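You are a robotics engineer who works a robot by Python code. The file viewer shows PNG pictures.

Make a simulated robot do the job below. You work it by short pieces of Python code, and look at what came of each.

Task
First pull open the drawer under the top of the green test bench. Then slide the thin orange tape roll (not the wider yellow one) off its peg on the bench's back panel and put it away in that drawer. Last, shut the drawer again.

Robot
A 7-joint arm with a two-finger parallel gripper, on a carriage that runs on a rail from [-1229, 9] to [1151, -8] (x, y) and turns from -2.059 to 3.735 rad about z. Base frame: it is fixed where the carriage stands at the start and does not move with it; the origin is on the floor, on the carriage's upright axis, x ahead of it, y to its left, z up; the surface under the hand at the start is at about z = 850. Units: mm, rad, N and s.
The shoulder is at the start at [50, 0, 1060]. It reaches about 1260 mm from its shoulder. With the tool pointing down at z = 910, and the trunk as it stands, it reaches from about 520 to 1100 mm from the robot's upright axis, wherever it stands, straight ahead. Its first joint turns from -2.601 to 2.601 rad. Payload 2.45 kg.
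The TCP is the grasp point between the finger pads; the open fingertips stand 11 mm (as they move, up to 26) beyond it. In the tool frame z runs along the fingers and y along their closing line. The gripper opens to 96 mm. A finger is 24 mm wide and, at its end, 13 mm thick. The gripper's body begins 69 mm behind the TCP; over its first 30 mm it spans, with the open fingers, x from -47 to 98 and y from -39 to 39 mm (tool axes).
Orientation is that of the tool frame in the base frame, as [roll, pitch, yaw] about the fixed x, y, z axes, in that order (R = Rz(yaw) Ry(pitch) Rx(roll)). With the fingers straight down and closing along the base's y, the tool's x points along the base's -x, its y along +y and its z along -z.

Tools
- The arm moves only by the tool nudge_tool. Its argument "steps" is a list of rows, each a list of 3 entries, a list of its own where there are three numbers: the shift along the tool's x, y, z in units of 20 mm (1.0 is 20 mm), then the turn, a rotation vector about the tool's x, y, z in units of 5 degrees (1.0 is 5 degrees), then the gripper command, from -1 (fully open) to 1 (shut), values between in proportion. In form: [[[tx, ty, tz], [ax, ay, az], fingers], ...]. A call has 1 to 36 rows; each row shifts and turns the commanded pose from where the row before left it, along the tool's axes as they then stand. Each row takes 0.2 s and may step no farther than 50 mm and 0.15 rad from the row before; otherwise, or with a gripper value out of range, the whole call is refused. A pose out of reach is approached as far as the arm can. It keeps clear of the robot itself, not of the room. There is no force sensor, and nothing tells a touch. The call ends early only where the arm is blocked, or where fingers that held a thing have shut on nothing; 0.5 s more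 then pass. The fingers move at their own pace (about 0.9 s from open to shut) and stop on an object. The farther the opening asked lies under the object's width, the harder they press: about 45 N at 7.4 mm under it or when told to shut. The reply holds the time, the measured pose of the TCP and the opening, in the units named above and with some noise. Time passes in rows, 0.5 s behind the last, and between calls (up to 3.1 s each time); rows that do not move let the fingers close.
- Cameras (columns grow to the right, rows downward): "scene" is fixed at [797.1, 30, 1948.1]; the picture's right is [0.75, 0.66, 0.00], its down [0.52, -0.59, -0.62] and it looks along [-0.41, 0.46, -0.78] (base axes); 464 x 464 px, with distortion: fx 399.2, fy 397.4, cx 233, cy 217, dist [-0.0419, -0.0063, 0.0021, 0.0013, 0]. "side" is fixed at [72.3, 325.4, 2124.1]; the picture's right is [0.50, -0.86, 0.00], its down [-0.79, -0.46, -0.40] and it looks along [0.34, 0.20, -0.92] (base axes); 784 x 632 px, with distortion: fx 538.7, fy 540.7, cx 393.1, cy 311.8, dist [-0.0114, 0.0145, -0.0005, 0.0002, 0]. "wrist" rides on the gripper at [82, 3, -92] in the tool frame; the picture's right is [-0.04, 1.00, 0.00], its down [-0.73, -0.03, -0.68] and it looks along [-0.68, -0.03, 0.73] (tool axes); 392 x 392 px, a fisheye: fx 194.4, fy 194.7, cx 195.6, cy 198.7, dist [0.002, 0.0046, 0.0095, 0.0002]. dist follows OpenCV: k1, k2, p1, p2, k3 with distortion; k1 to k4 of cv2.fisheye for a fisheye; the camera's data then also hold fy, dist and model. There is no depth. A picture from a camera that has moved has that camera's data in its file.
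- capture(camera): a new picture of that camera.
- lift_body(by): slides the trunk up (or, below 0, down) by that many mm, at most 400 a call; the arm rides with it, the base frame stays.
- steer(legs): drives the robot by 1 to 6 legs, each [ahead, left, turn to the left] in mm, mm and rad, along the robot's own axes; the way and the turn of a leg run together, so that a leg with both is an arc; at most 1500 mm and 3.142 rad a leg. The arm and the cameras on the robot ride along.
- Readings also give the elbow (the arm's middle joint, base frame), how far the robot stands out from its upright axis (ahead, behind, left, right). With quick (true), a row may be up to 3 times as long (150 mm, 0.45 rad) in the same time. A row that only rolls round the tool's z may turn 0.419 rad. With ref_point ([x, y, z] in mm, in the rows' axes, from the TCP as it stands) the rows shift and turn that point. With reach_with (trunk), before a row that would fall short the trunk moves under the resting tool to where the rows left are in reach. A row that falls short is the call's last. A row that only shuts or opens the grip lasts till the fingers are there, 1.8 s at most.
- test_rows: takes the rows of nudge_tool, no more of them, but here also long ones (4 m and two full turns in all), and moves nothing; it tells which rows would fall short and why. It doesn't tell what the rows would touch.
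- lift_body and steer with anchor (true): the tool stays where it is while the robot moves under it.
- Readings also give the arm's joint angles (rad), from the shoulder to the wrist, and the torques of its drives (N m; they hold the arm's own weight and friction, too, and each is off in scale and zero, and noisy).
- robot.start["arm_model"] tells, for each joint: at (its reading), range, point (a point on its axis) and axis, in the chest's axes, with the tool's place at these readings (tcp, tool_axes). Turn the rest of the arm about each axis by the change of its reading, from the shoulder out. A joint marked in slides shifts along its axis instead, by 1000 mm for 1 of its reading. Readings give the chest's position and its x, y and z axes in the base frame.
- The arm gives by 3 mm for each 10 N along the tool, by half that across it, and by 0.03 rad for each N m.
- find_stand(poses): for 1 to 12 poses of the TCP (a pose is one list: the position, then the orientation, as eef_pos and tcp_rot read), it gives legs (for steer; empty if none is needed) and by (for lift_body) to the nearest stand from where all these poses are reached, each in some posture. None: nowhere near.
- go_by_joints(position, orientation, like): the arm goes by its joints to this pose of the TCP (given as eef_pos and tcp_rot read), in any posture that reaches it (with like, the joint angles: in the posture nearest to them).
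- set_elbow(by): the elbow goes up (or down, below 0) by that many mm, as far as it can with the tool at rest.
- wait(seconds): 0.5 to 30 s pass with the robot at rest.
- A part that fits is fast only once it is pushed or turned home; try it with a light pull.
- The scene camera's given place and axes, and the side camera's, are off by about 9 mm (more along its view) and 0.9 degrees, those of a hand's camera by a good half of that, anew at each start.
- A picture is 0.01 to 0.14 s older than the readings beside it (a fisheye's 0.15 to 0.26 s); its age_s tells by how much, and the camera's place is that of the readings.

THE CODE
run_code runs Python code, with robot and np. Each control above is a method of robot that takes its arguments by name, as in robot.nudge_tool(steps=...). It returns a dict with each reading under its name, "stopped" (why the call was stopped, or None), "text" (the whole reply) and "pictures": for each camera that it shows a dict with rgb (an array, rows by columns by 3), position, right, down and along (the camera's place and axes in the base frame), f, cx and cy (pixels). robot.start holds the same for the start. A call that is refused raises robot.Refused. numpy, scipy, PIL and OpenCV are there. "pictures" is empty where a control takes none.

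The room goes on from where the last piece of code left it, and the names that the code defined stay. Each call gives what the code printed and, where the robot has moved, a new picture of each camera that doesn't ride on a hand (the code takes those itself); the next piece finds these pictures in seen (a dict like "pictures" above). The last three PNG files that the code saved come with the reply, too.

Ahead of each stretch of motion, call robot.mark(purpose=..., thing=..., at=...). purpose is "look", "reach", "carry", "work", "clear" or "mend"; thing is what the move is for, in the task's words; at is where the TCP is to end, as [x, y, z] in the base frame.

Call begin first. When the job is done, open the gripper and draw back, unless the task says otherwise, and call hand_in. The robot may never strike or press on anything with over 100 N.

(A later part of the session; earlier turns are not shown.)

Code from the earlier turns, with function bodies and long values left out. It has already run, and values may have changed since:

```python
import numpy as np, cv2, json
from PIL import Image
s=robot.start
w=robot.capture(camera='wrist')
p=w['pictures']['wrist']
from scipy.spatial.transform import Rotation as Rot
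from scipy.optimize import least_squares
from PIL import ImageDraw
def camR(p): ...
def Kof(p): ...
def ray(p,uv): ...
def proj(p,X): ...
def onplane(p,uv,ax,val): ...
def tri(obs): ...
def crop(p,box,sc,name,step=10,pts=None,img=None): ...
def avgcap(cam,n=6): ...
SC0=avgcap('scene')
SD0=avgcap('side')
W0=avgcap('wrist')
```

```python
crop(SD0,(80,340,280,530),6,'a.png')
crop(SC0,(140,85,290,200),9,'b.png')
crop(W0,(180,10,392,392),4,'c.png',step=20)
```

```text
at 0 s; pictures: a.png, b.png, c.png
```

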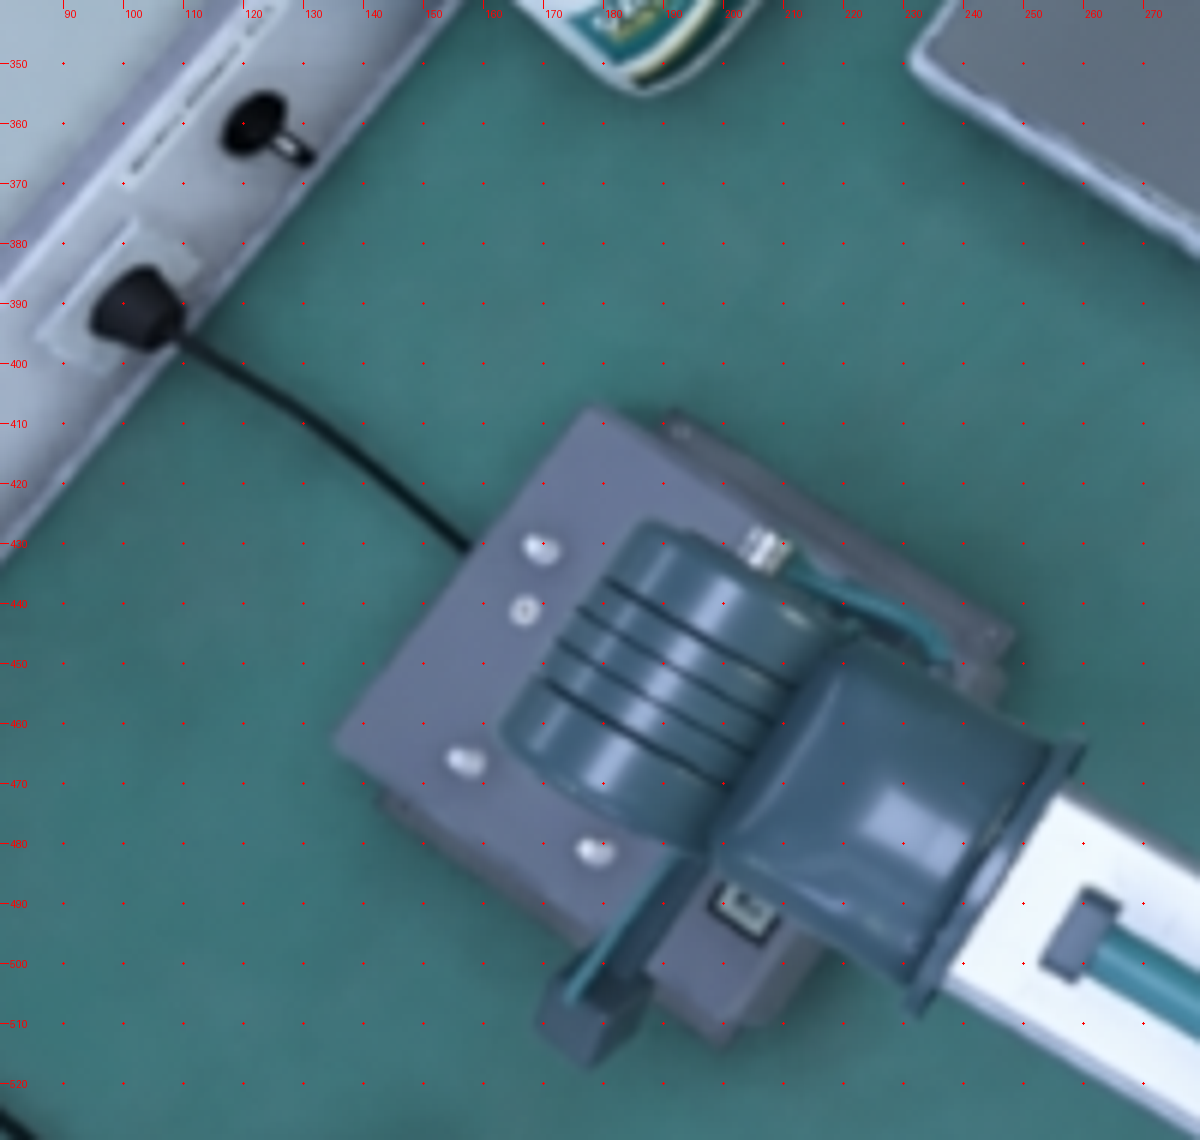

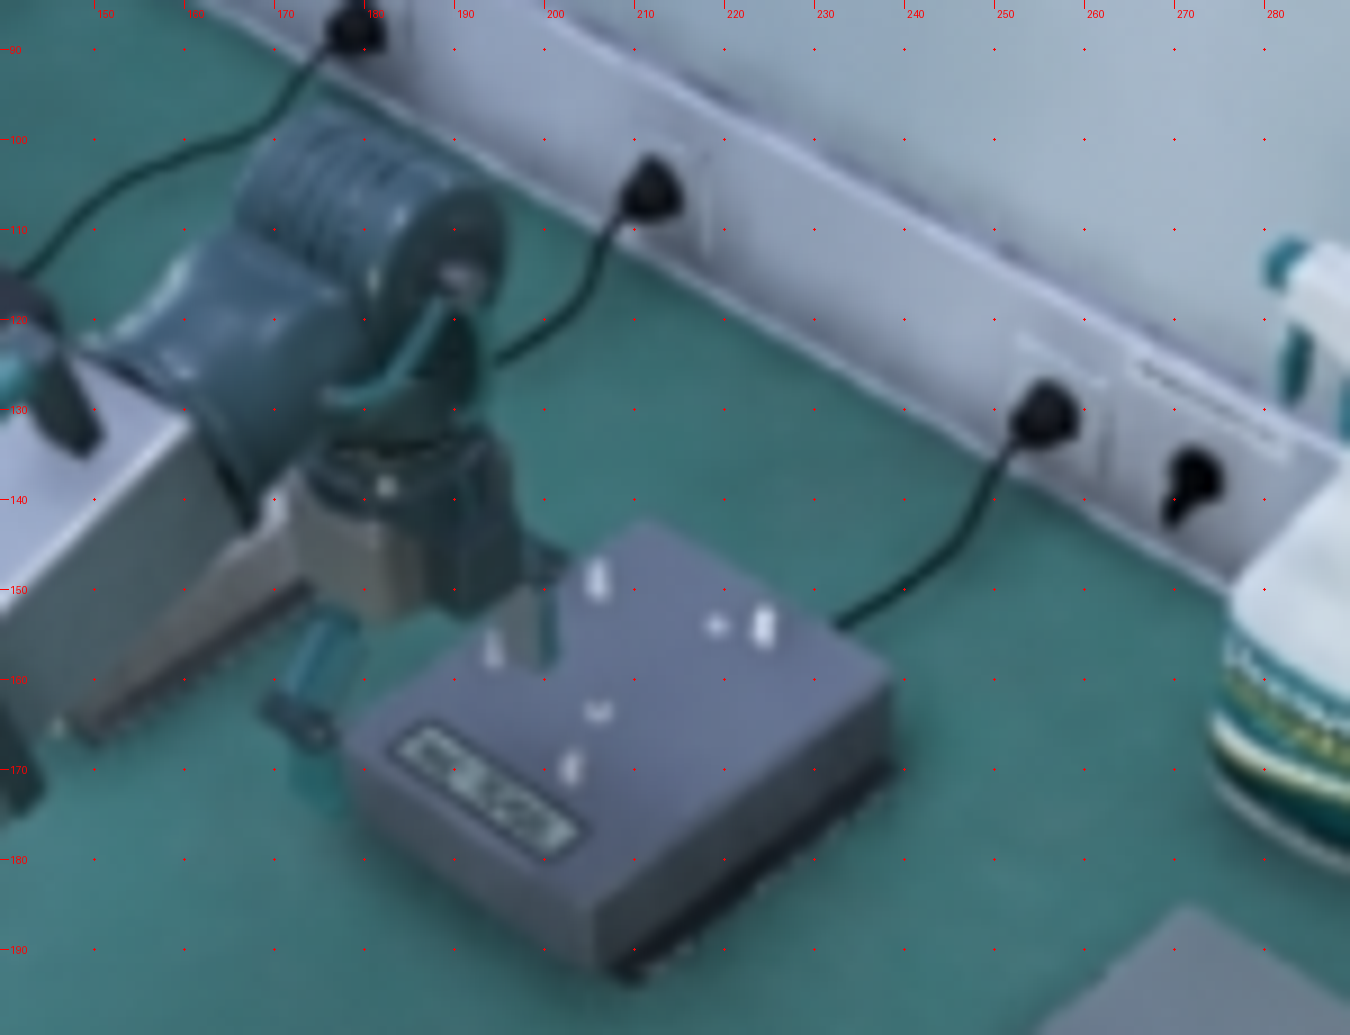

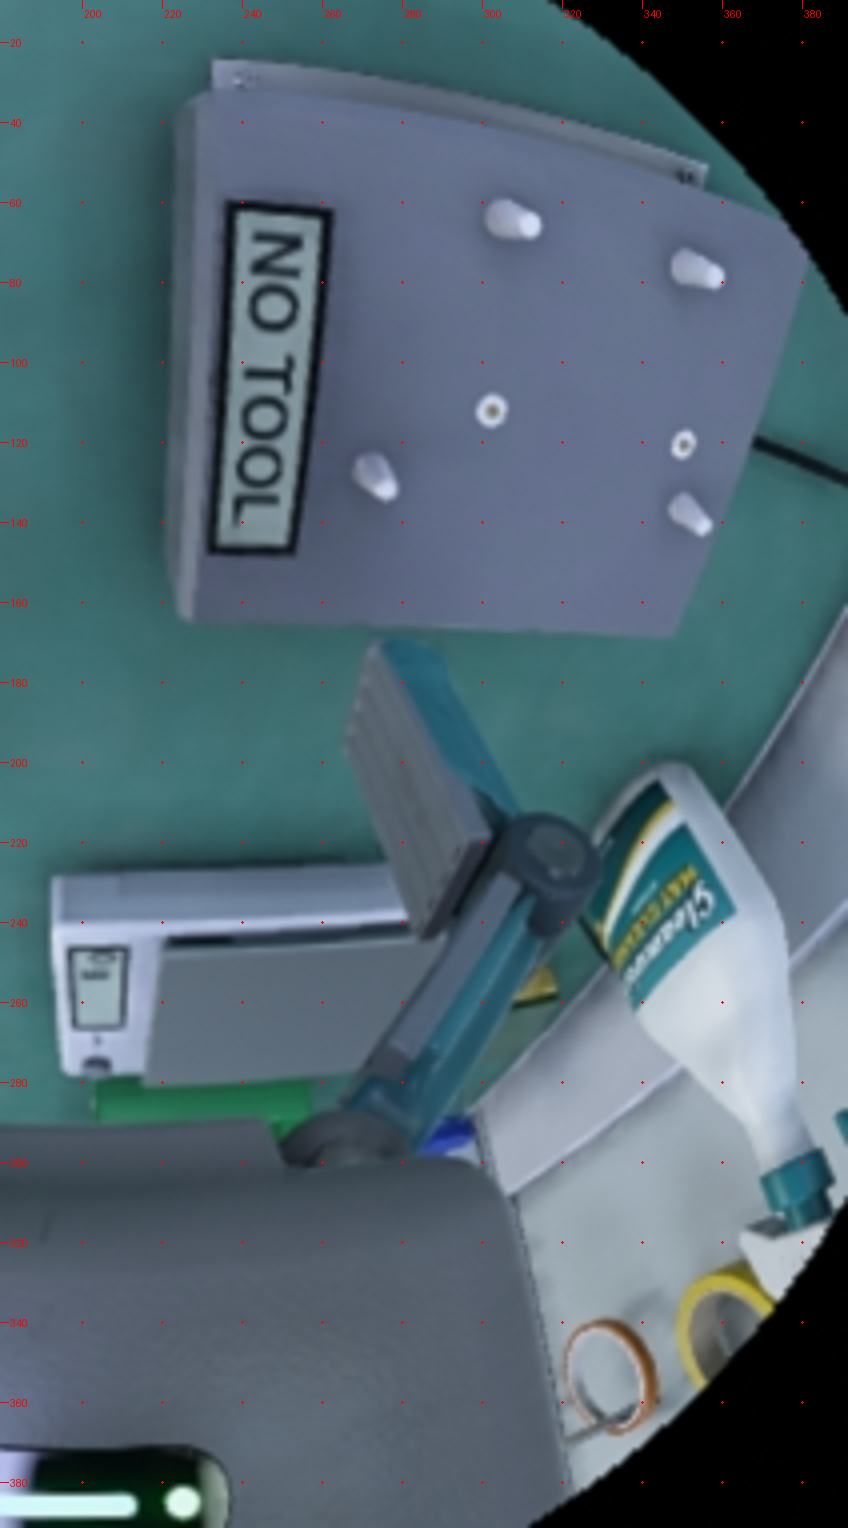

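```python
def Rrpy(r): return Rot.from_euler('xyz',r).as_matrix()
PICS={'sc':SC0,'sd':SD0,'w0':W0}
OBS={
'matFR':{'sc':(295.5,373.5),'sd':(488.5,298.2)},
'matBR':{'sc':(409.3,230),'sd':(281.7,188)},
'cap':{'sc':(359.5,209.3),'sd':(272,232)},
'btn':{'sc':(268.4,238),'sd':(331,340.2),'w0':(203.5,275.5)},
'dFL':{'sc':(235.5,220),'sd':(305,389.3),'w0':(196.7,246.5)},
'dBL':{'sc':(240.7,215.2),'sd':(295.3,383.2),'w0':(211.3,246)},
'dBR':{'sc':(259.7,228),'sd':(315.3,353.8),'w0':(210.7,266.5)},
'dFR':{'sc':(254.7,233.3),'sd':(325,359.8),'w0':(197.7,266.7)},
'pBL':{'sc':(271.5,185),'sd':(233.3,348.3)},
'pFL':{'sc':(242.2,210.7),'sd':(287,380.7),'w0':(219.7,247)},
'pFR':{'sc':(278.5,235.3),'sd':(324.3,326.5),'w0':(215,280.5)},
'pBR':{'sc':(307,208),'sd':(272.3,296.7)},
'ring1':{'sc':(219.2,154),'sd':(166.9,441.2),'w0':(350.4,120.4)},
'ring2':{'sc':(206,163.6),'w0':(302.4,112.1)},
'tBR':{'sc':(238.7,158.7),'sd':(178.5,406.5),'w0':(348,168.5)},
'tBL':{'sc':(211.3,142),'sd':(134.7,463)},
'tdFL':{'sc':(182,168.3),'sd':(206.3,497.3),'w0':(236,59.5)},
'tdFR':{'sc':(201.3,181),'w0':(231.3,148)},
'tdBR':{'sc':(205.5,177),'w0':(253.3,148.3)},
'tdBL':{'sc':(186.5,164),'w0':(263,61.7),'sd':(197.5,490.5)},
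'pegtip':{'sc':(381.2,143.2),'sd':(231.3,168.5)},
'pegbase':{'sc':(395.5,130.5),'sd':(197,152.7)},
'ypegtip':{'sc':(340.3,122.2),'sd':(189,216.5)},
'plug':{'sc':(255.7,130.5),'sd':(102.3,391)},
'redBL':{'sc':(349,242.5),'sd':(325,245)},
'redBR':{'sc':(376.5,260.3),'sd':(346,217.5)},
}
def adj(p,d):
    # d: rotvec (cam axes), shift (cam axes)
    R=camR(p); q=dict(p); R2=Rot.from_rotvec(d[:3]).as_matrix()@R
    q['right'],q['down'],q['along']=R2; q['position']=np.array(p['position'])+R.T@d[3:6]; return q
def kind(k): return 'w' if k[0]=='w' else k[:2]
def bundle(OBS,PICS,extra=None,verbose=True):
    names=list(OBS); X0=np.array([tri([(PICS[c],uv) for c,uv in OBS[n].items()])[0] for n in names])
    ws=[k for k in PICS if k[0]=='w']
    def unpack(v):
        D={'sc':v[:6],'sd':v[6:12],'w':v[12:18]}
        C={k:adj(p,D[kind(k)]) for k,p in PICS.items()}
        for i,k in enumerate(ws): C[k]=adj(C[k],v[18+6*i:24+6*i])
        return D,C,dict(zip(names,v[18+6*len(ws):].reshape(-1,3)))
    def res(v):
        D,C,X=unpack(v); r=[]
        for c in C:
            ns=[n for n in names if c in OBS[n]]
            if ns: r+=list(((proj(C[c],[X[n] for n in ns])-np.array([OBS[n][c] for n in ns]))/0.5).ravel())
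        for k,f in(('sc',1),('sd',1),('w',.55)):
            r+=list(D[k][:3]/(0.009*f))+list(D[k][3:]/(np.array([5,5,8])*f))
        for i in range(len(ws)): r+=list(v[18+6*i:21+6*i]/0.002)+list(v[21+6*i:24+6*i]/0.7)
        r+=[(X['matFR'][2]-X['matBR'][2])/0.5,(X['matFR'][2]-850)/4]
        r+=[(X[a][2]-X['pBL'][2])/1 for a in('pFL','pFR','pBR')]
        if extra: r+=extra(X,C)
        return np.array(r)
    so=least_squares(res,np.r_[np.zeros(18+6*len(ws)),X0.ravel()],loss='soft_l1',x_scale='jac')
    D,C,X=unpack(so.x)
    if verbose:
        for k in D: print(k,np.round(np.degrees(D[k][:3]),2),np.round(D[k][3:],1))
        for n in names: print(n,np.round(X[n],1),{c:round(float(np.linalg.norm(proj(C[c],X[n])[0]-OBS[n][c])),1) for c in OBS[n]})
    return D,C,X
np.set_printoptions(suppress=True,precision=3,linewidth=160)
D,C,X=bundle(OBS,PICS)
zt=X['matFR'][2]
print('front edge',onplane(C['sd'],(403,444),2,zt),onplane(C['sc'],(163.5,260),2,zt),onplane(C['sc'],(8,125),2,zt))
for a,b in(((197.8,315.5),(427,431)),((229.5,344),(453,384))): print('handle corner',tri([(C['sc'],a),(C['sd'],b)]))
print('rail end',onplane(C['sd'],(608,313),2,40),onplane(C['sd'],(495,548),2,40))
```

```text
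sc [-0.39 -0.35  0.01] [-0.3 -1.4  0.5]
sd [ 0.31 -0.08  0.08] [-0.1 -0.5  1.2]
w [0.18 0.02 0.06] [-0.3  0.9 -1.9]
matFR [701.1 400.8 846.6] {'sc': 0.2, 'sd': 0.3}
matBR [ 712.6 1062.2  846.6] {'sc': 0.1, 'sd': 0.1}
cap [550.9 963.7 919. ] {'sc': 0.3, 'sd': 0.2}
btn [384.7 679.2 891.8] {'sc': 0.4, 'sd': 0.2, 'w0': 0.3}
dFL [252.8 666.8 889.9] {'sc': 0.2, 'sd': 0.2, 'w0': 0.1}
dBL [253.  694.6 889.7] {'sc': 0.1, 'sd': 0.1, 'w0': 0.1}
dBR [337.  694.4 890.7] {'sc': 0.2, 'sd': 0.4, 'w0': 0.4}
dFR [337.1 665.9 890.2] {'sc': 0.3, 'sd': 0.3, 'w0': 0.1}
pBL [248.2 869.8 897.3] {'sc': 0.2, 'sd': 0.1}
pFL [246.8 710.4 897. ] {'sc': 0.5, 'sd': 0.9, 'w0': 0.3}
pFR [404.6 708.6 897.5] {'sc': 0.4, 'sd': 0.9, 'w0': 0.4}
pBR [406.7 866.6 897.3] {'sc': 0.2, 'sd': 0.1}
ring1 [ -3.7 864.9 900.2] {'sc': 0.1, 'sd': 0.2, 'w0': 0.1}
ring2 [ -4.1 791.5 900.2] {'sc': 0.1, 'w0': 0.0}
tBR [ 69.4 895.3 898.9] {'sc': 0.1, 'sd': 1.1, 'w0': 0.4}
tBL [-77.2 897.6 897.4] {'sc': 0.1, 'sd': 0.1}
tdFL [-53.1 714.1 902.3] {'sc': 0.3, 'sd': 0.6, 'w0': 0.2}
tdFR [ 44.8 714.  898.4] {'sc': 0.5, 'w0': 0.1}
tdBR [ 43.8 739.1 900.4] {'sc': 0.0, 'w0': 0.0}
tdBL [-52.8 738.7 905.7] {'sc': 0.3, 'w0': 0.1, 'sd': 0.3}
pegtip [ 531.9  991.2 1181.8] {'sc': 0.1, 'sd': 0.1}
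pegbase [ 532.8 1088.7 1171.6] {'sc': 0.1, 'sd': 0.1}
ypegtip [ 390.9  992.7 1183.3] {'sc': 0.2, 'sd': 0.1}
plug [  10.  1070.1  898.2] {'sc': 0.1, 'sd': 0.1}
redBL [593.5 829.6 905.9] {'sc': 0.1, 'sd': 0.1}
redBR [692.8 828.3 903.9] {'sc': 0.2, 'sd': 0.1}
front edge [265.144 408.185 846.588] [165.511 411.568 846.588] [-879.948  429.213  846.588]
handle corner (array([342.296, 379.332, 731.221]), [0.8, 0.8])
handle corner (array([484.385, 377.599, 732.739]), [0.8, 0.8])
rail end [1288.369  -17.289   40.   ] [235.615  -2.371  40.   ]
at 0 s; pictures: none, as the robot has not moved
```

```python
yawb=-0.0178
ex=np.array([np.cos(yawb),np.sin(yawb),0]);ey=np.array([-np.sin(yawb),np.cos(yawb),0]);ez=np.array([0,0,1.])
print('posts',onplane(C['sc'],(206.3,307.7),2,732),onplane(C['sc'],(238.3,335.3),2,732))
print('front corners',onplane(C['sc'],(172,285),1,424),onplane(C['sc'],(282.3,381.5),1,416))
print('chest corner',tri([(C['sc'],(106,284)),(C['sd'],(456.5,540))]))
for uv in [(75,254),(106,284),(0,366)]: print(onplane(C['sc'],uv,2,930))
for uv in [(456.5,540),(523,577),(437,570)]: print(onplane(C['sd'],uv,2,930))
def circ(c,n,r,N=90):
    n=n/np.linalg.norm(n);a=np.cross(n,ez);a/=np.linalg.norm(a);b=np.cross(n,a);t=np.linspace(0,2*np.pi,N,endpoint=False)
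    return c+r*(np.outer(np.cos(t),a)+np.outer(np.sin(t),b))
# white core line on the front face
wsc=[(385,132),(380,133.2),(376.5,136.2),(375,141),(398,145),(397,141),(394.5,137),(397.3,150.5),(394,154.5),(389,156)]
wsd=[(220,152.5),(214,154),(208.5,158),(204,165),(201.6,173),(202.3,180.5),(206,185),(211,186.5),(226,154.3),(229.3,158.5),(230.2,163)]
def rr(v):
    n=np.array([v[3],1,v[4]]);P=circ(v[:3],n,v[5],720);r=[]
    for c,ps in(('sc',wsc),('sd',wsd)):
        q=proj(C[c],P); r+=[np.min(np.linalg.norm(q-p,axis=1)) for p in ps]
    return r
so=least_squares(rr,[532,1050,1142,0,0,39],x_scale=[1,1,1,.02,.02,1],diff_step=None);print(so.x,np.round(so.fun,2))
v=so.x;n=np.array([v[3],1,v[4]]);n/=np.linalg.norm(n)
P=np.r_[circ(v[:3],n,44),circ(v[:3]+15*n,n,44),circ(v[:3],n,38)]
crop(SC0,(365,120,410,165),20,'a.png',pts=proj(C['sc'],P))
crop(SD0,(188,140,243,195),16,'b.png',pts=proj(C['sd'],P))
crop(SC0,(0,200,200,464),5,'c.png',step=20)
```

```text
posts [344.41  418.409 732.   ] [485.878 416.661 732.   ]
front corners [161.058 424.    658.142] [669.434 416.    661.327]
chest corner (array([141.939, 214.745, 920.078]), [3.3, 3.3])
[ -5.968 216.597 930.   ]
[149.61  215.978 930.   ]
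[ 137.356 -115.307  930.   ]
[140.161 212.588 930.   ]
[146.49   66.269 930.   ]
[ 71.41  220.778 930.   ]
[ 531.969 1047.079 1141.519    0.136   -0.071   40.259] [0.03 0.3  0.28 0.41 0.05 0.14 0.14 0.04 0.29 0.53 0.03 0.09 0.12 0.29 0.17 0.25 0.33 0.36 0.08 0.2  0.11]
at 0 s; pictures: a.png, b.png, c.png
```

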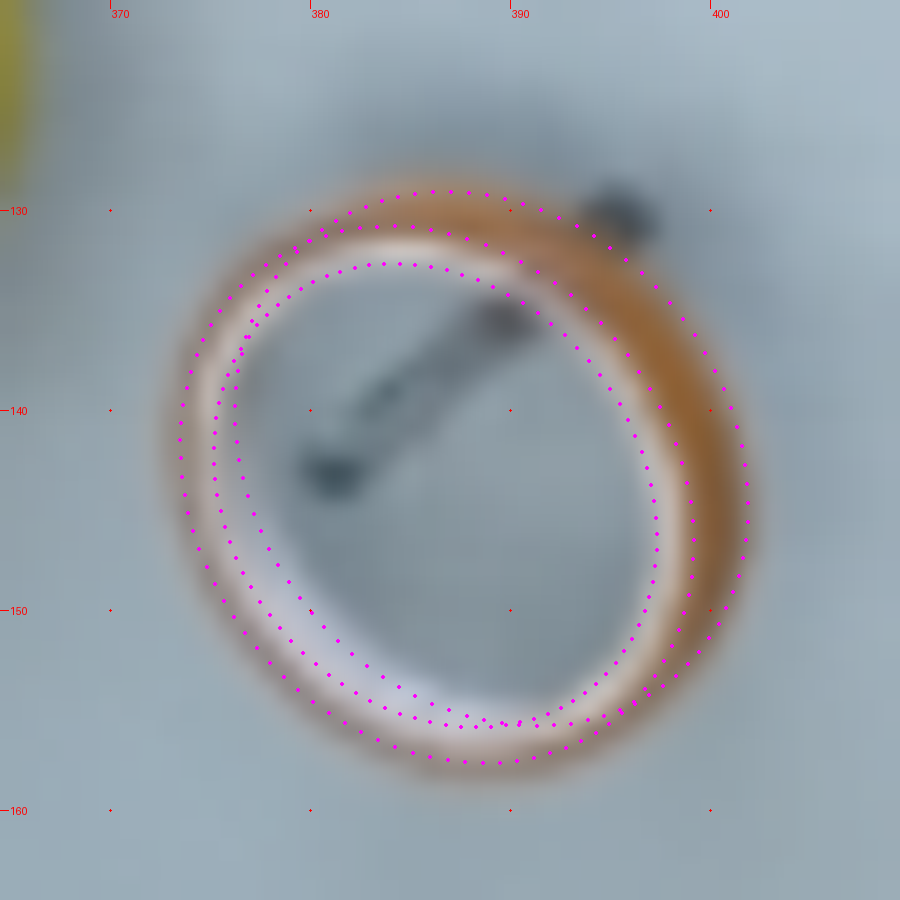

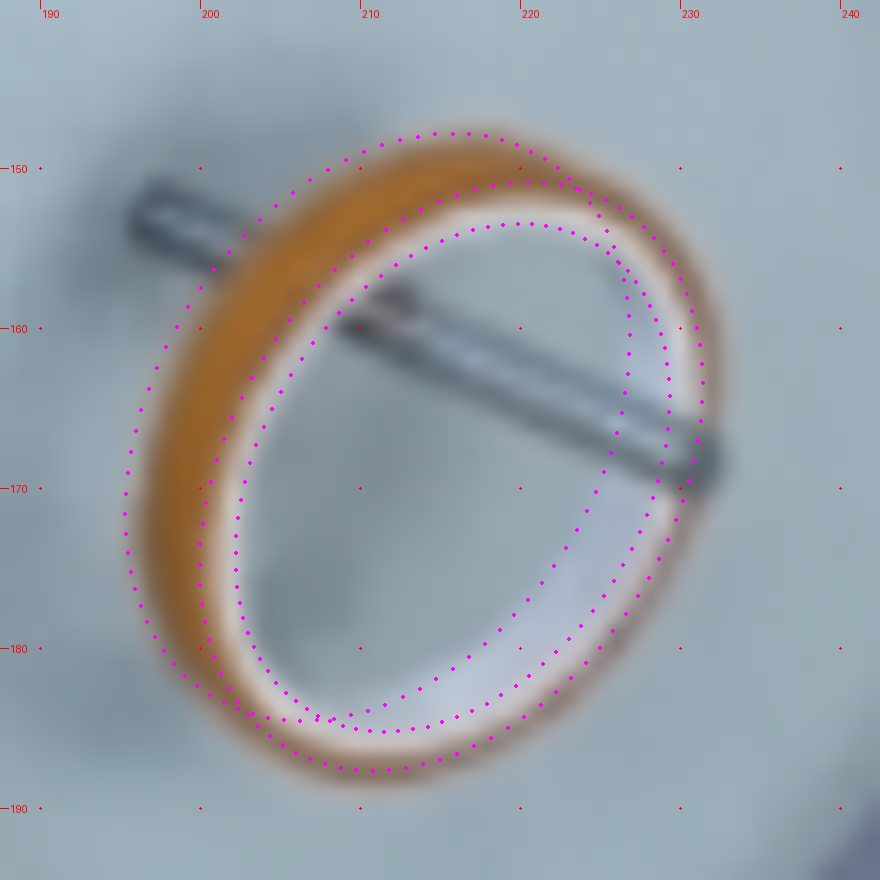

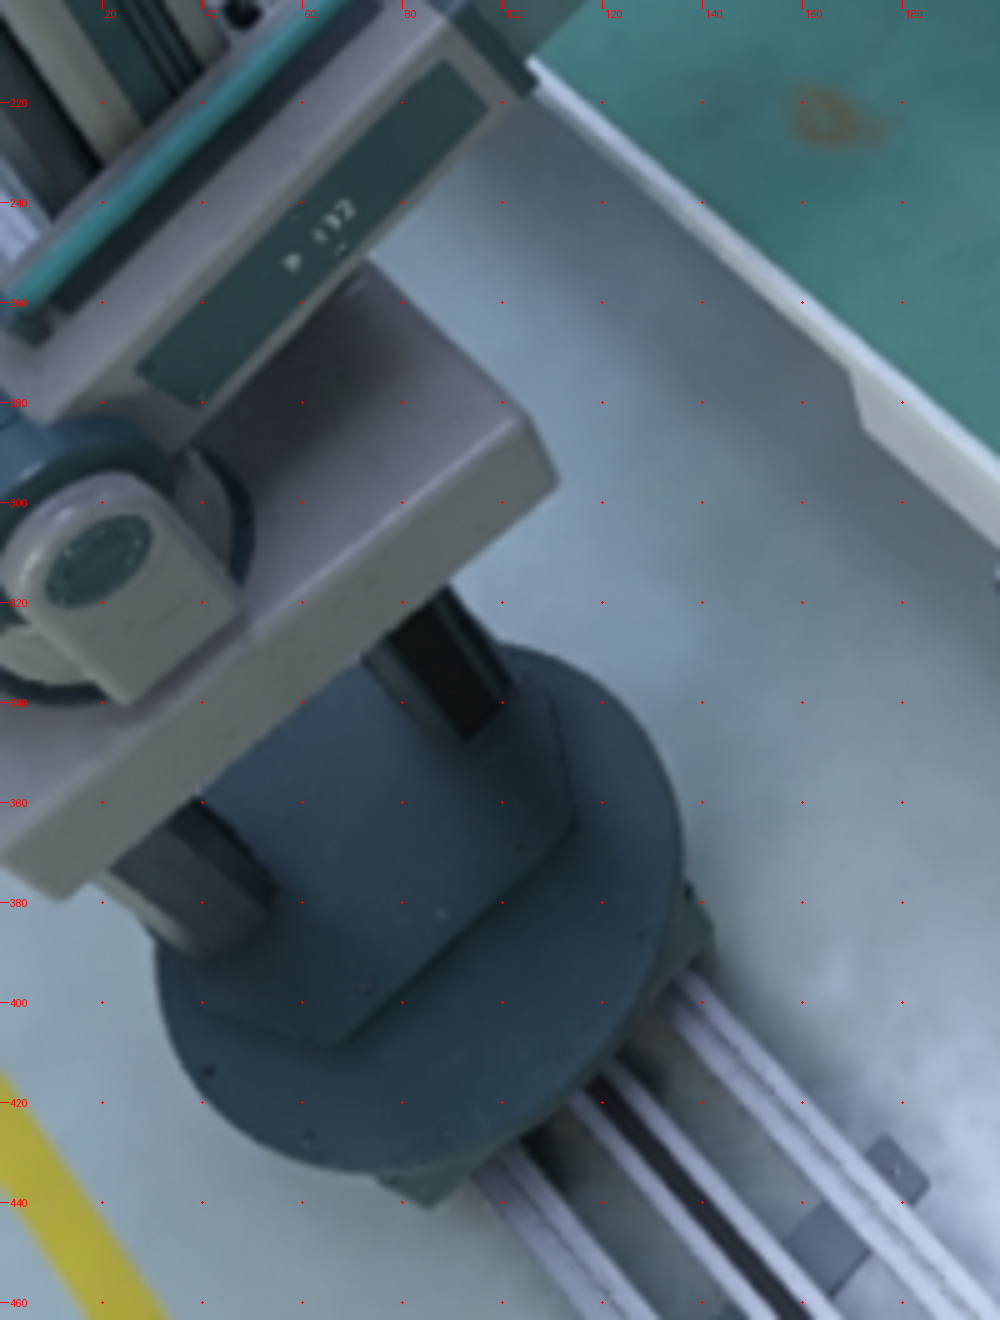

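```python
def toolR(a,yaw=yawb):
    # fingers toward the bench, dipped by a; tool x along -X
    z=np.array([0,np.cos(a),-np.sin(a)]);x=np.array([-1.,0,0]);y=np.cross(z,x)
    return Rot.from_euler('z',yaw).as_matrix()@np.c_[x,y,z]
def rpy(R): return list(Rot.from_matrix(R).as_euler('xyz'))
H=np.array([413.5,378.5,732.])
for a in(0,15,25,35):
    R=toolR(np.radians(a))
    poses=[list(H)+rpy(R),list(H-130*ey)+rpy(R),list(H-200*ey)+rpy(R),list(H-300*ey)+rpy(R),[531,1035,1101]+rpy(toolR(.07,-.13)),[420,270,700]+rpy(toolR(np.pi/2))]
    r=robot.find_stand(poses=[[float(x) for x in p] for p in poses]);print(a,r['text'])
print(robot.test_rows.__doc__)
```

```text
0 legs: []
by: 0.0
15 legs: []
by: 100.0
25 legs: []
by: 100.0
35 legs: []
by: 100.0
None
at 0 s; pictures: scene, side
```

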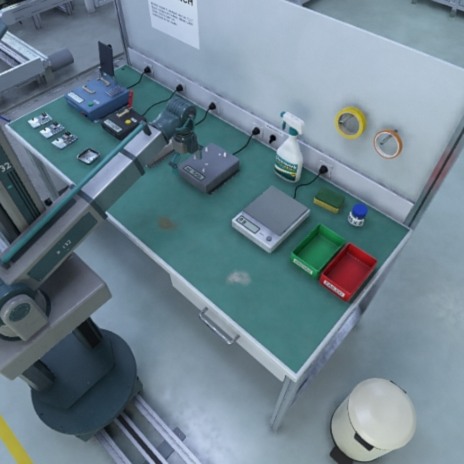

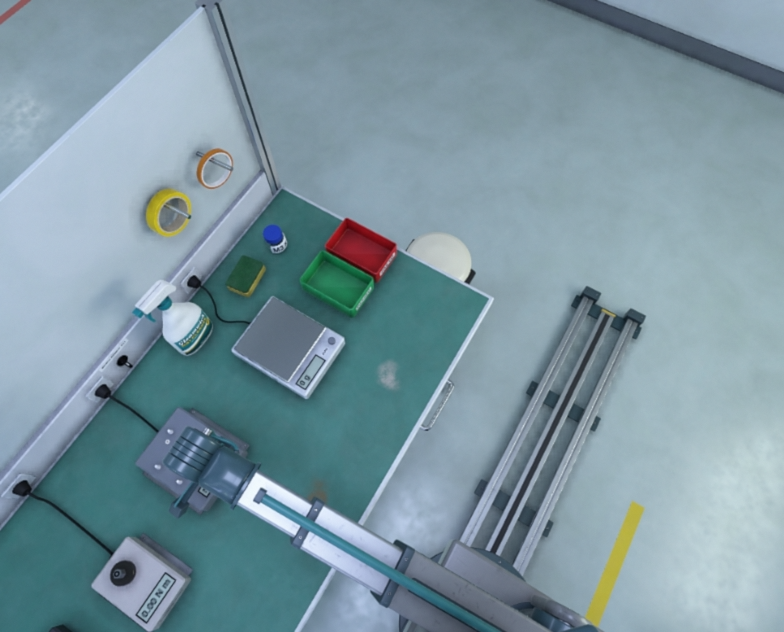

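```python
from scipy.interpolate import CubicSpline, PchipInterpolator
from scipy.spatial.transform import Slerp
def g_of(mm): return float(np.clip(1-2*mm/96.,-1,1))
def sample(wps,v=40,w=0.12,ease=(True,True),n=None):
    # wps: [(pos,R,gap)], first is the present pose; v mm/row peak, w rad/row peak
    P=np.array([q[0] for q in wps],float);Rs=Rot.from_matrix([q[1] for q in wps]);G=np.array([q[2] for q in wps],float)
    vs=np.broadcast_to(v,len(P)-1)
    d=[max(np.linalg.norm(P[i+1]-P[i])/vs[i],(Rs[i].inv()*Rs[i+1]).magnitude()/w,1e-3) for i in range(len(P)-1)]
    T=np.r_[0,np.cumsum(d)]
    n=n or int(np.ceil(T[-1]+1.0*sum(ease)))
    sp=np.ones(n)
    for i,f in enumerate((.35,.7)):
        if ease[0] and i<n: sp[i]=min(sp[i],f)
        if ease[1] and i<n: sp[-1-i]=min(sp[-1-i],f)
    t=np.minimum(np.cumsum(sp)/sp.sum()*T[-1],T[-1])
    return list(zip(PchipInterpolator(T,P)(t),Slerp(T,Rs)(t).as_matrix(),np.interp(t,T,G)))
def rows_of(p0,R0,S):
    rows=[]
    for p,R,g in S:
        rows.append([[float(x) for x in R0.T@(p-p0)/20],[float(x) for x in Rot.from_matrix(R0.T@R).as_rotvec()/np.radians(5)],g_of(g)]);p0,R0=p,R
    return rows
cmd={'p':np.array(s['eef_pos']),'R':Rrpy(s['tcp_rot']),'g':96}
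def wristc(p,R): return p-216.6*R[:,2]
for dx,a in((0,0),(100,15),(100,20),(120,20)):
    R=toolR(np.radians(a));o=np.array([dx,0,0.])
    G=H-5*R[:,2]
    pre=G-70*R[:,2]
    wps=[(cmd['p'],cmd['R'],96),(np.array([290,450,965.])+o,toolR(np.radians(55)),75),(np.array([405,315,850.])+o,toolR(np.radians(30)),55),(pre+o,R,45)]
    S=sample(wps)
    S2=S+[(G+o,R,45),(G+o-280*ey,R,45)]
    print(dx,a,len(S),'min reach',min(np.linalg.norm(wristc(p,R_)-[50,0,1060]) for p,R_,g in S))
    print(robot.test_rows(steps=rows_of(cmd['p'],cmd['R'],S2))['text'])
```

```text
0 0 21 min reach 372.7431518517502
would fall short: row 8, 9, 10, 11, 12, 13, 14, 15, 16, 17, 18, 19, 20, 21, 22, 23 (row 8: joint 3, 4 at its end (1 is at the shoulder); short by 13.0 mm and 0.035 rad; another posture of the arm reaches the last pose; with reach_with the robot looks for a place from which the rows are in reach)
100 15 21 min reach 460.619735070665
would fall short: row 14, 15, 16, 17, 18, 19, 20 (row 14: joint 3, 4 at its end (1 is at the shoulder); short by 41.0 mm and 0.07 rad; another posture of the arm reaches the last pose; with reach_with the robot looks for a place from which the rows are in reach)
100 20 21 min reach 459.86970219206546
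would fall short: row 14, 15, 16, 17, 18, 19 (row 14: joint 3, 4 at its end (1 is at the shoulder); short by 32.0 mm and 0.07 rad; another posture of the arm reaches the last pose; with reach_with the robot looks for a place from which the rows are in reach)
120 20 21 min reach 477.71321849537696
every row is in reach
at 0 s; pictures: scene, side
```

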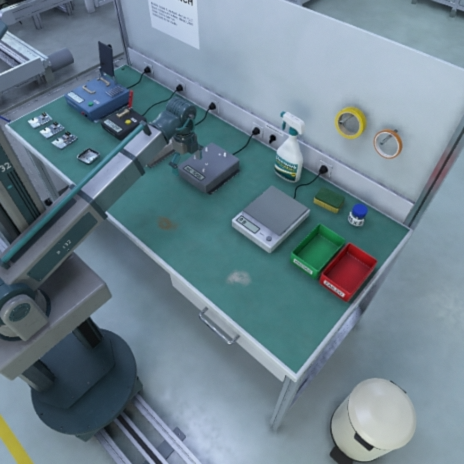

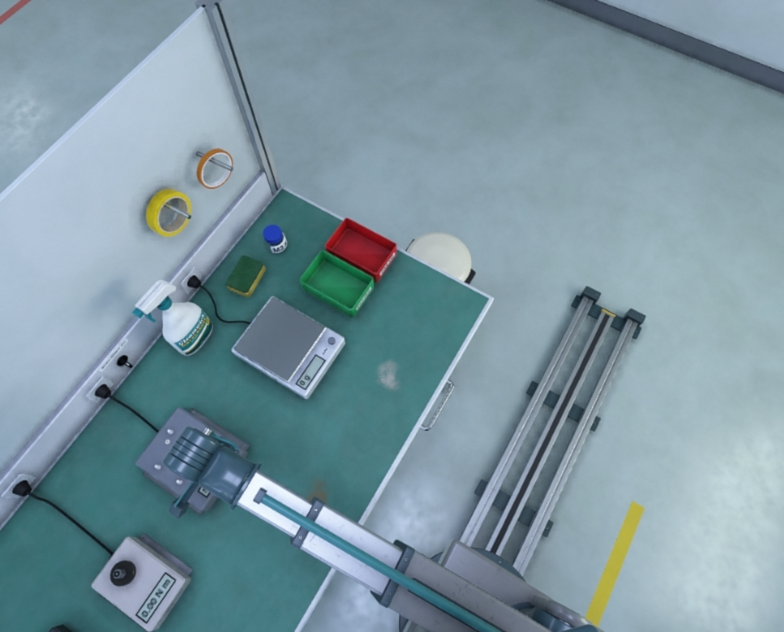

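```python
dx=130;o=np.array([dx,0,0.])
RH=toolR(np.radians(15));G=H-5*RH[:,2];pre=G-60*RH[:,2]
RT=toolR(.08,-.12);RD=toolR(np.pi/2)
wps=[(cmd['p'],cmd['R'],96),(np.array([290,450,965.])+o,toolR(np.radians(58)),75),(np.array([405,325,850.])+o,toolR(np.radians(30)),55),(pre+o,RH,45)]
S=sample(wps)
S2=S+[(G+o,RH,45),(G+o-260*ey,RH,45),(G+o-260*ey-40*RH[:,2],RH,45),(np.array([450,120,880.])+o,RH,45),(np.array([490,500,1040.])+o,RT,45),(np.array([531,1040,1101.])+o,RT,45),(np.array([531,950,1115.])+o,RT,45),(np.array([440,300,950.])+o,RD,45),(np.array([420,270,690.])+o,RD,45),(np.array([420,270,860.])+o,RD,45),(np.array([420,100,850.])+o,toolR(.7),45),(G+o-260*ey-40*RH[:,2],RH,45)]
print([round(np.linalg.norm(wristc(p,R_)-[50,0,1060])) for p,R_,g in S2])
print(len(S2),robot.test_rows(steps=rows_of(cmd['p'],cmd['R'],S2))['text'])
```

```text
[684, 666, 642, 620, 599, 580, 564, 549, 536, 525, 516, 510, 505, 497, 492, 492, 499, 508, 518, 536, 552, 561, 583, 564, 566, 548, 615, 1014, 943, 610, 589, 568, 506, 566]
34 every row is in reach
at 0 s; pictures: scene, side
```

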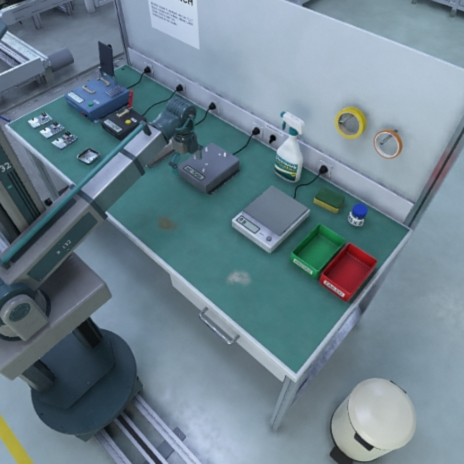

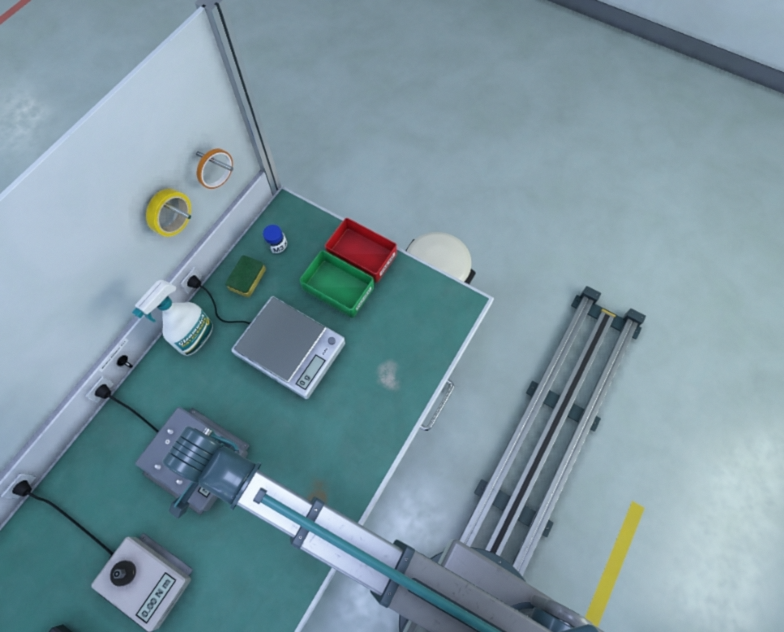

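```python
robot.mark(purpose='reach',thing='drawer handle',at=[float(x) for x in G])
r=robot.steer(legs=[[-128,0,0]],anchor=True);print(r['text'])
cmd={'p':np.array(r['eef_pos']),'R':Rrpy(r['tcp_rot']),'g':96}
wps=[(cmd['p'],cmd['R'],96),(np.array([290,450,965.]),toolR(np.radians(58)),75),(np.array([407,318,850.]),toolR(np.radians(30)),55),(pre,RH,45)]
S=sample(wps)
print(robot.test_rows(steps=rows_of(cmd['p'],cmd['R'],S))['text'])
# clearance of finger tips and body to the bench top's edge
def handpts(p,R,g):
    L=[(x,sy*(g/2+d),z) for x in(-12,12) for sy in(-1,1) for d,z in((0,26),(13,26),(28,-25))]+[(x,y,z) for x in(-47,98) for y in(-45,45) for z in(-69,-110)]
    return p+np.array(L)@R.T
def edgeclear(P): return np.min(np.hypot(np.maximum(398-P[:,1],0),np.maximum(np.maximum(P[:,2]-850,810-P[:,2]),0)))
print([round(edgeclear(handpts(*q))) for q in S])
```

```text
t: 3.5
eef_pos: [23.8, 673.5, 1000.7]
tcp_rot: [3.14, 0.001, 3.14]
finger_gap: 95.8
joint angles: [-1.422, 1.798, 0.145, 0.094, 0.0, -1.798, 1.422]
joint torques: [-0.25, 25.96, 10.43, 8.64, -0.18, 0.07, -0.05]
elbow: [9.9, 579.3, 1191.4]
trunk travel left (down, up): [-565.0, 145.0]
robot x, y, heading: [-127.9, 0.7, -0.005]
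stands out: [1491.0, 1310.0, 743.0, 219.0]
chest position: [-129.7, 0.8, 1060.0]
chest axes: [[1.0, -0.0032, 0.0], [0.0032, 1.0, 0.0], [0.0, 0.0, 1.0]]
every row is in reach
[123, 120, 115, 110, 103, 97, 90, 82, 74, 66, 54, 44, 47, 53, 46, 40, 44, 50, 58]
at 3 s; pictures: scene, side
```

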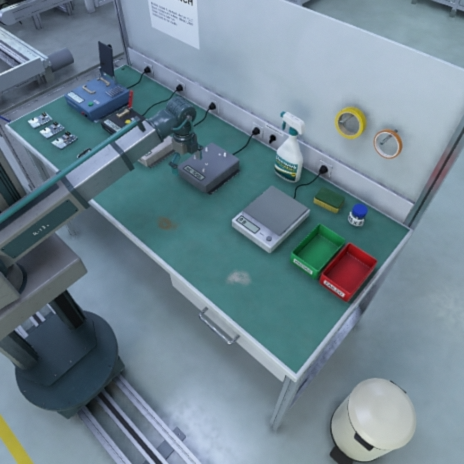

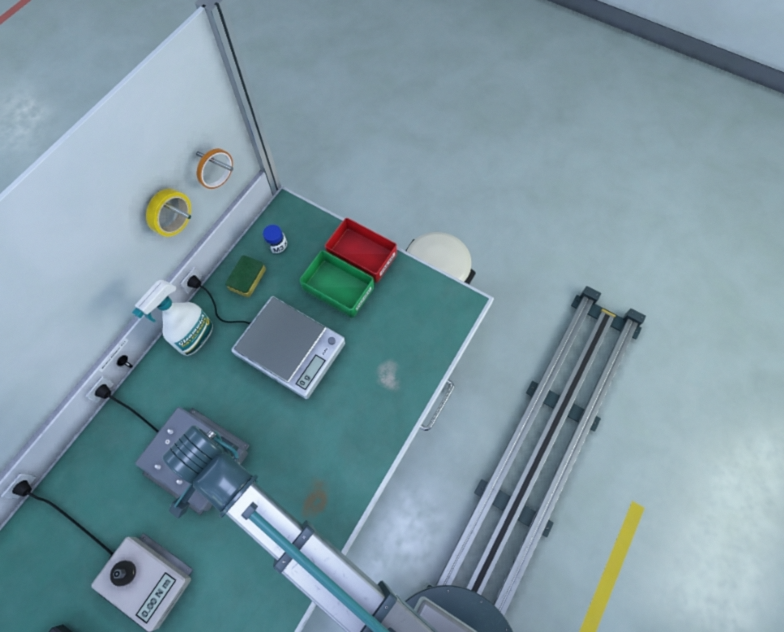

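```python
def run(S,show=True,**kw):
    rows=rows_of(cmd['p'],cmd['R'],S)
    r=robot.nudge_tool(steps=rows,**kw)
    cmd['p'],cmd['R'],cmd['g']=np.array(S[-1][0]),np.array(S[-1][1]),S[-1][2]
    e=np.array(r['eef_pos'])-cmd['p'];er=Rot.from_matrix(Rrpy(r['tcp_rot'])@cmd['R'].T).as_rotvec()
    if show: print(r['text'])
    print('stopped',r['stopped'],'err',e,er)
    if r['stopped']: cmd['p'],cmd['R']=np.array(r['eef_pos']),Rrpy(r['tcp_rot'])
    return r
robot.mark(purpose='reach',thing='drawer handle',at=[float(x) for x in G])
r=run(S)
W1=avgcap('wrist');SC1=avgcap('scene');SD1=avgcap('side')
w1=adj(W1,D['w'])
bar=np.array([H+t*ex for t in np.arange(-70,71,10)]+[H+sx*71*ex+t*ey for sx in(-1,1) for t in(10,20,30,39)])
crop(W1,(0,0,392,392),3,'a.png',step=20,pts=proj(w1,bar))
crop(SC1,(100,240,300,420),6,'b.png',pts=proj(C['sc'],handpts(cmd['p'],cmd['R'],45)))
```

```text
t: 7.9
eef_pos: [409.8, 315.8, 751.8]
tcp_rot: [1.834, 0.004, 3.122]
finger_gap: 45.6
joint angles: [-0.218, 1.101, 0.058, 0.038, 1.433, -1.246, -0.419]
joint torques: [-1.0, 19.68, -18.06, -13.12, 0.97, -0.54, 0.06]
elbow: [319.8, 86.8, 852.2]
joints allow a turn about the tool's z of: [3.316, -2.443]
trunk travel left (down, up): [-565.0, 145.0]
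robot x, y, heading: [-128.0, 0.6, -0.005]
stands out: [1491.0, 1310.0, 350.0, 218.0]
chest position: [-129.9, 0.8, 1060.0]
chest axes: [[1.0, -0.0032, 0.0], [0.0032, 1.0, 0.0], [0.0, 0.0, 1.0]]
stopped None err [-2.582  0.075  2.977] [-0.001 -0.004 -0.002]
at 8 s; pictures: scene, side, a.png, b.png
```

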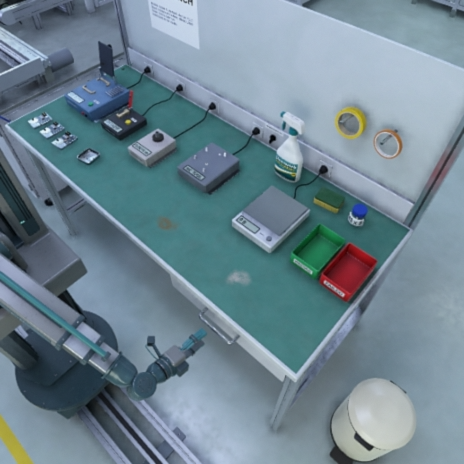

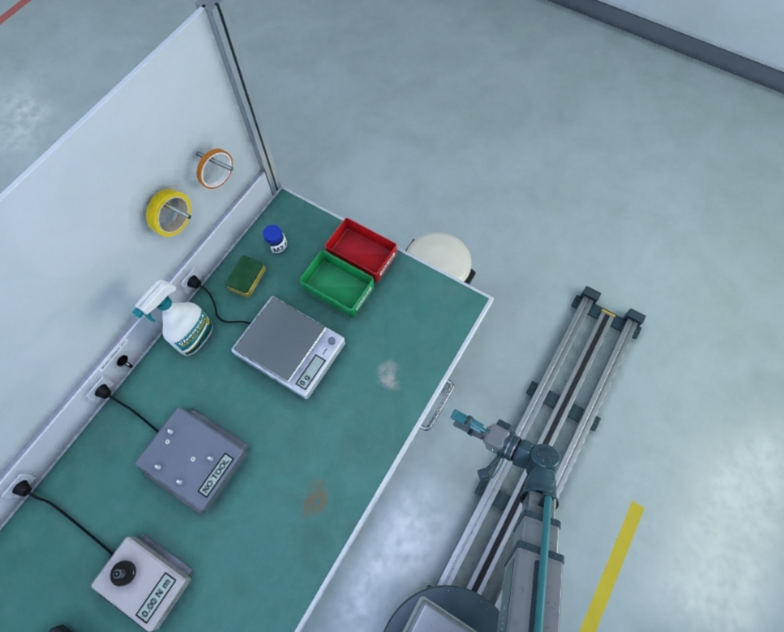

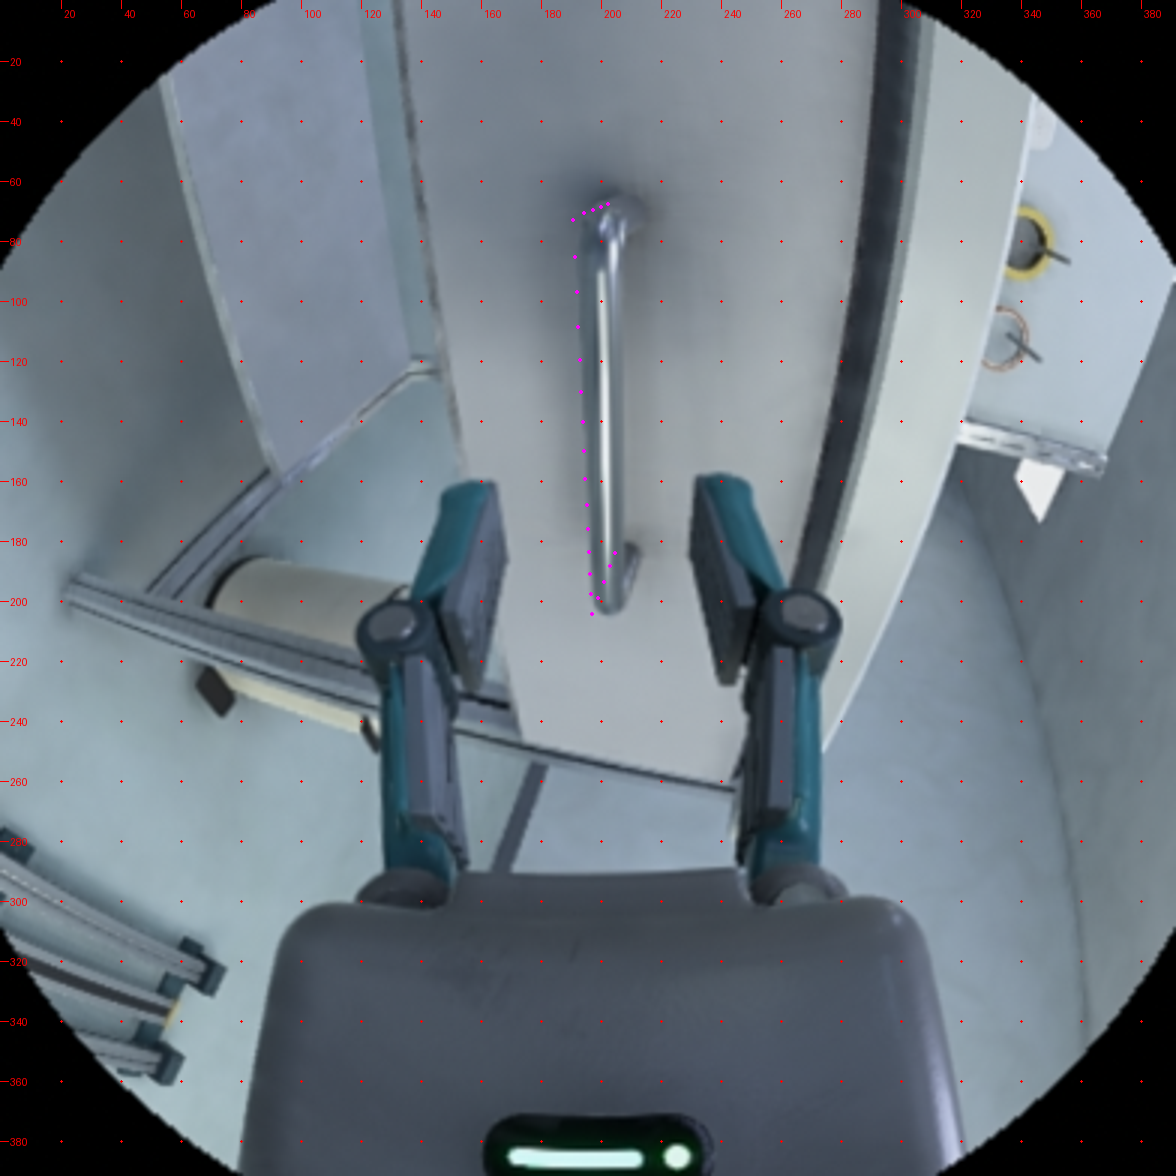

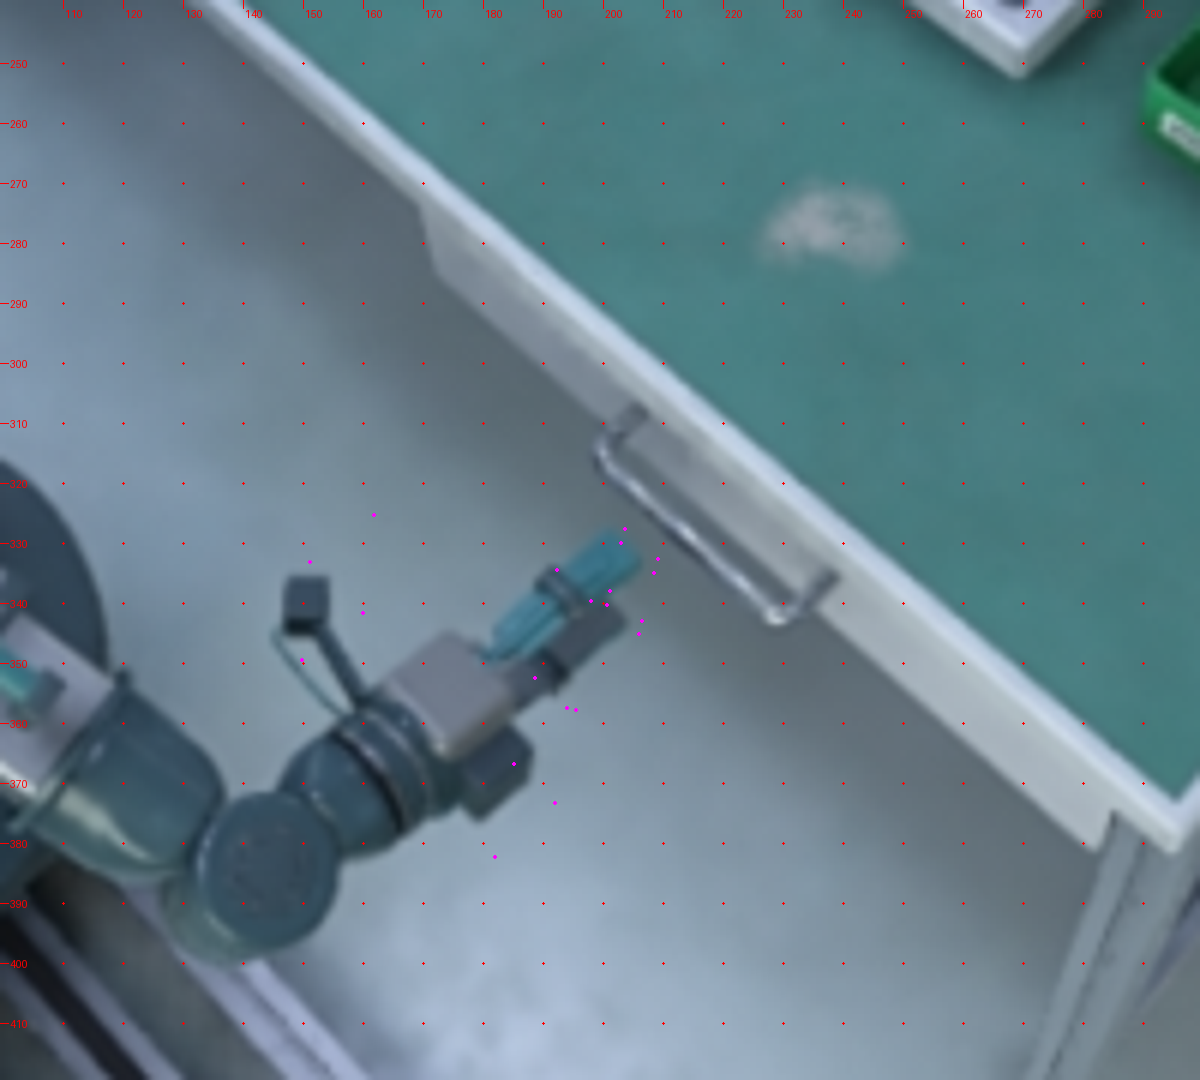

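```python
crop(W1,(170,50,240,220),7,'a.png')
crop(W1,(315,60,375,130),14,'b.png')
crop(SD1,(410,370,520,490),9,'c.png',pts=proj(C['sd'],handpts(np.array(r['eef_pos']),Rrpy(r['tcp_rot']),45.6)))
# tool pose implied by the wrist picture
R0=Rrpy(s['tcp_rot']);Tc=R0.T@(W0['position']-np.array(s['eef_pos']));Rc=camR(W0)@R0
def tool_from(W):
    R=camR(W).T@Rc;return W['position']-R@Tc,R
print(Tc,tool_from(W1)[0],rpy(tool_from(W1)[1]))
print([robot.capture(camera='wrist')['pictures']['wrist']['position'] for _ in range(4)])
```

```text
[ 83.002   3.305 -90.598] [409.246 314.866 751.328] [np.float64(1.832738553020992), np.float64(0.004586114142977271), np.float64(3.121515265456319)]
[array([324.4, 229.9, 777.6]), array([324.4, 229.9, 777.6]), array([324.4, 229.9, 777.6]), array([324.4, 229.9, 777.6])]
at 8 s; pictures: a.png, b.png, c.png
```

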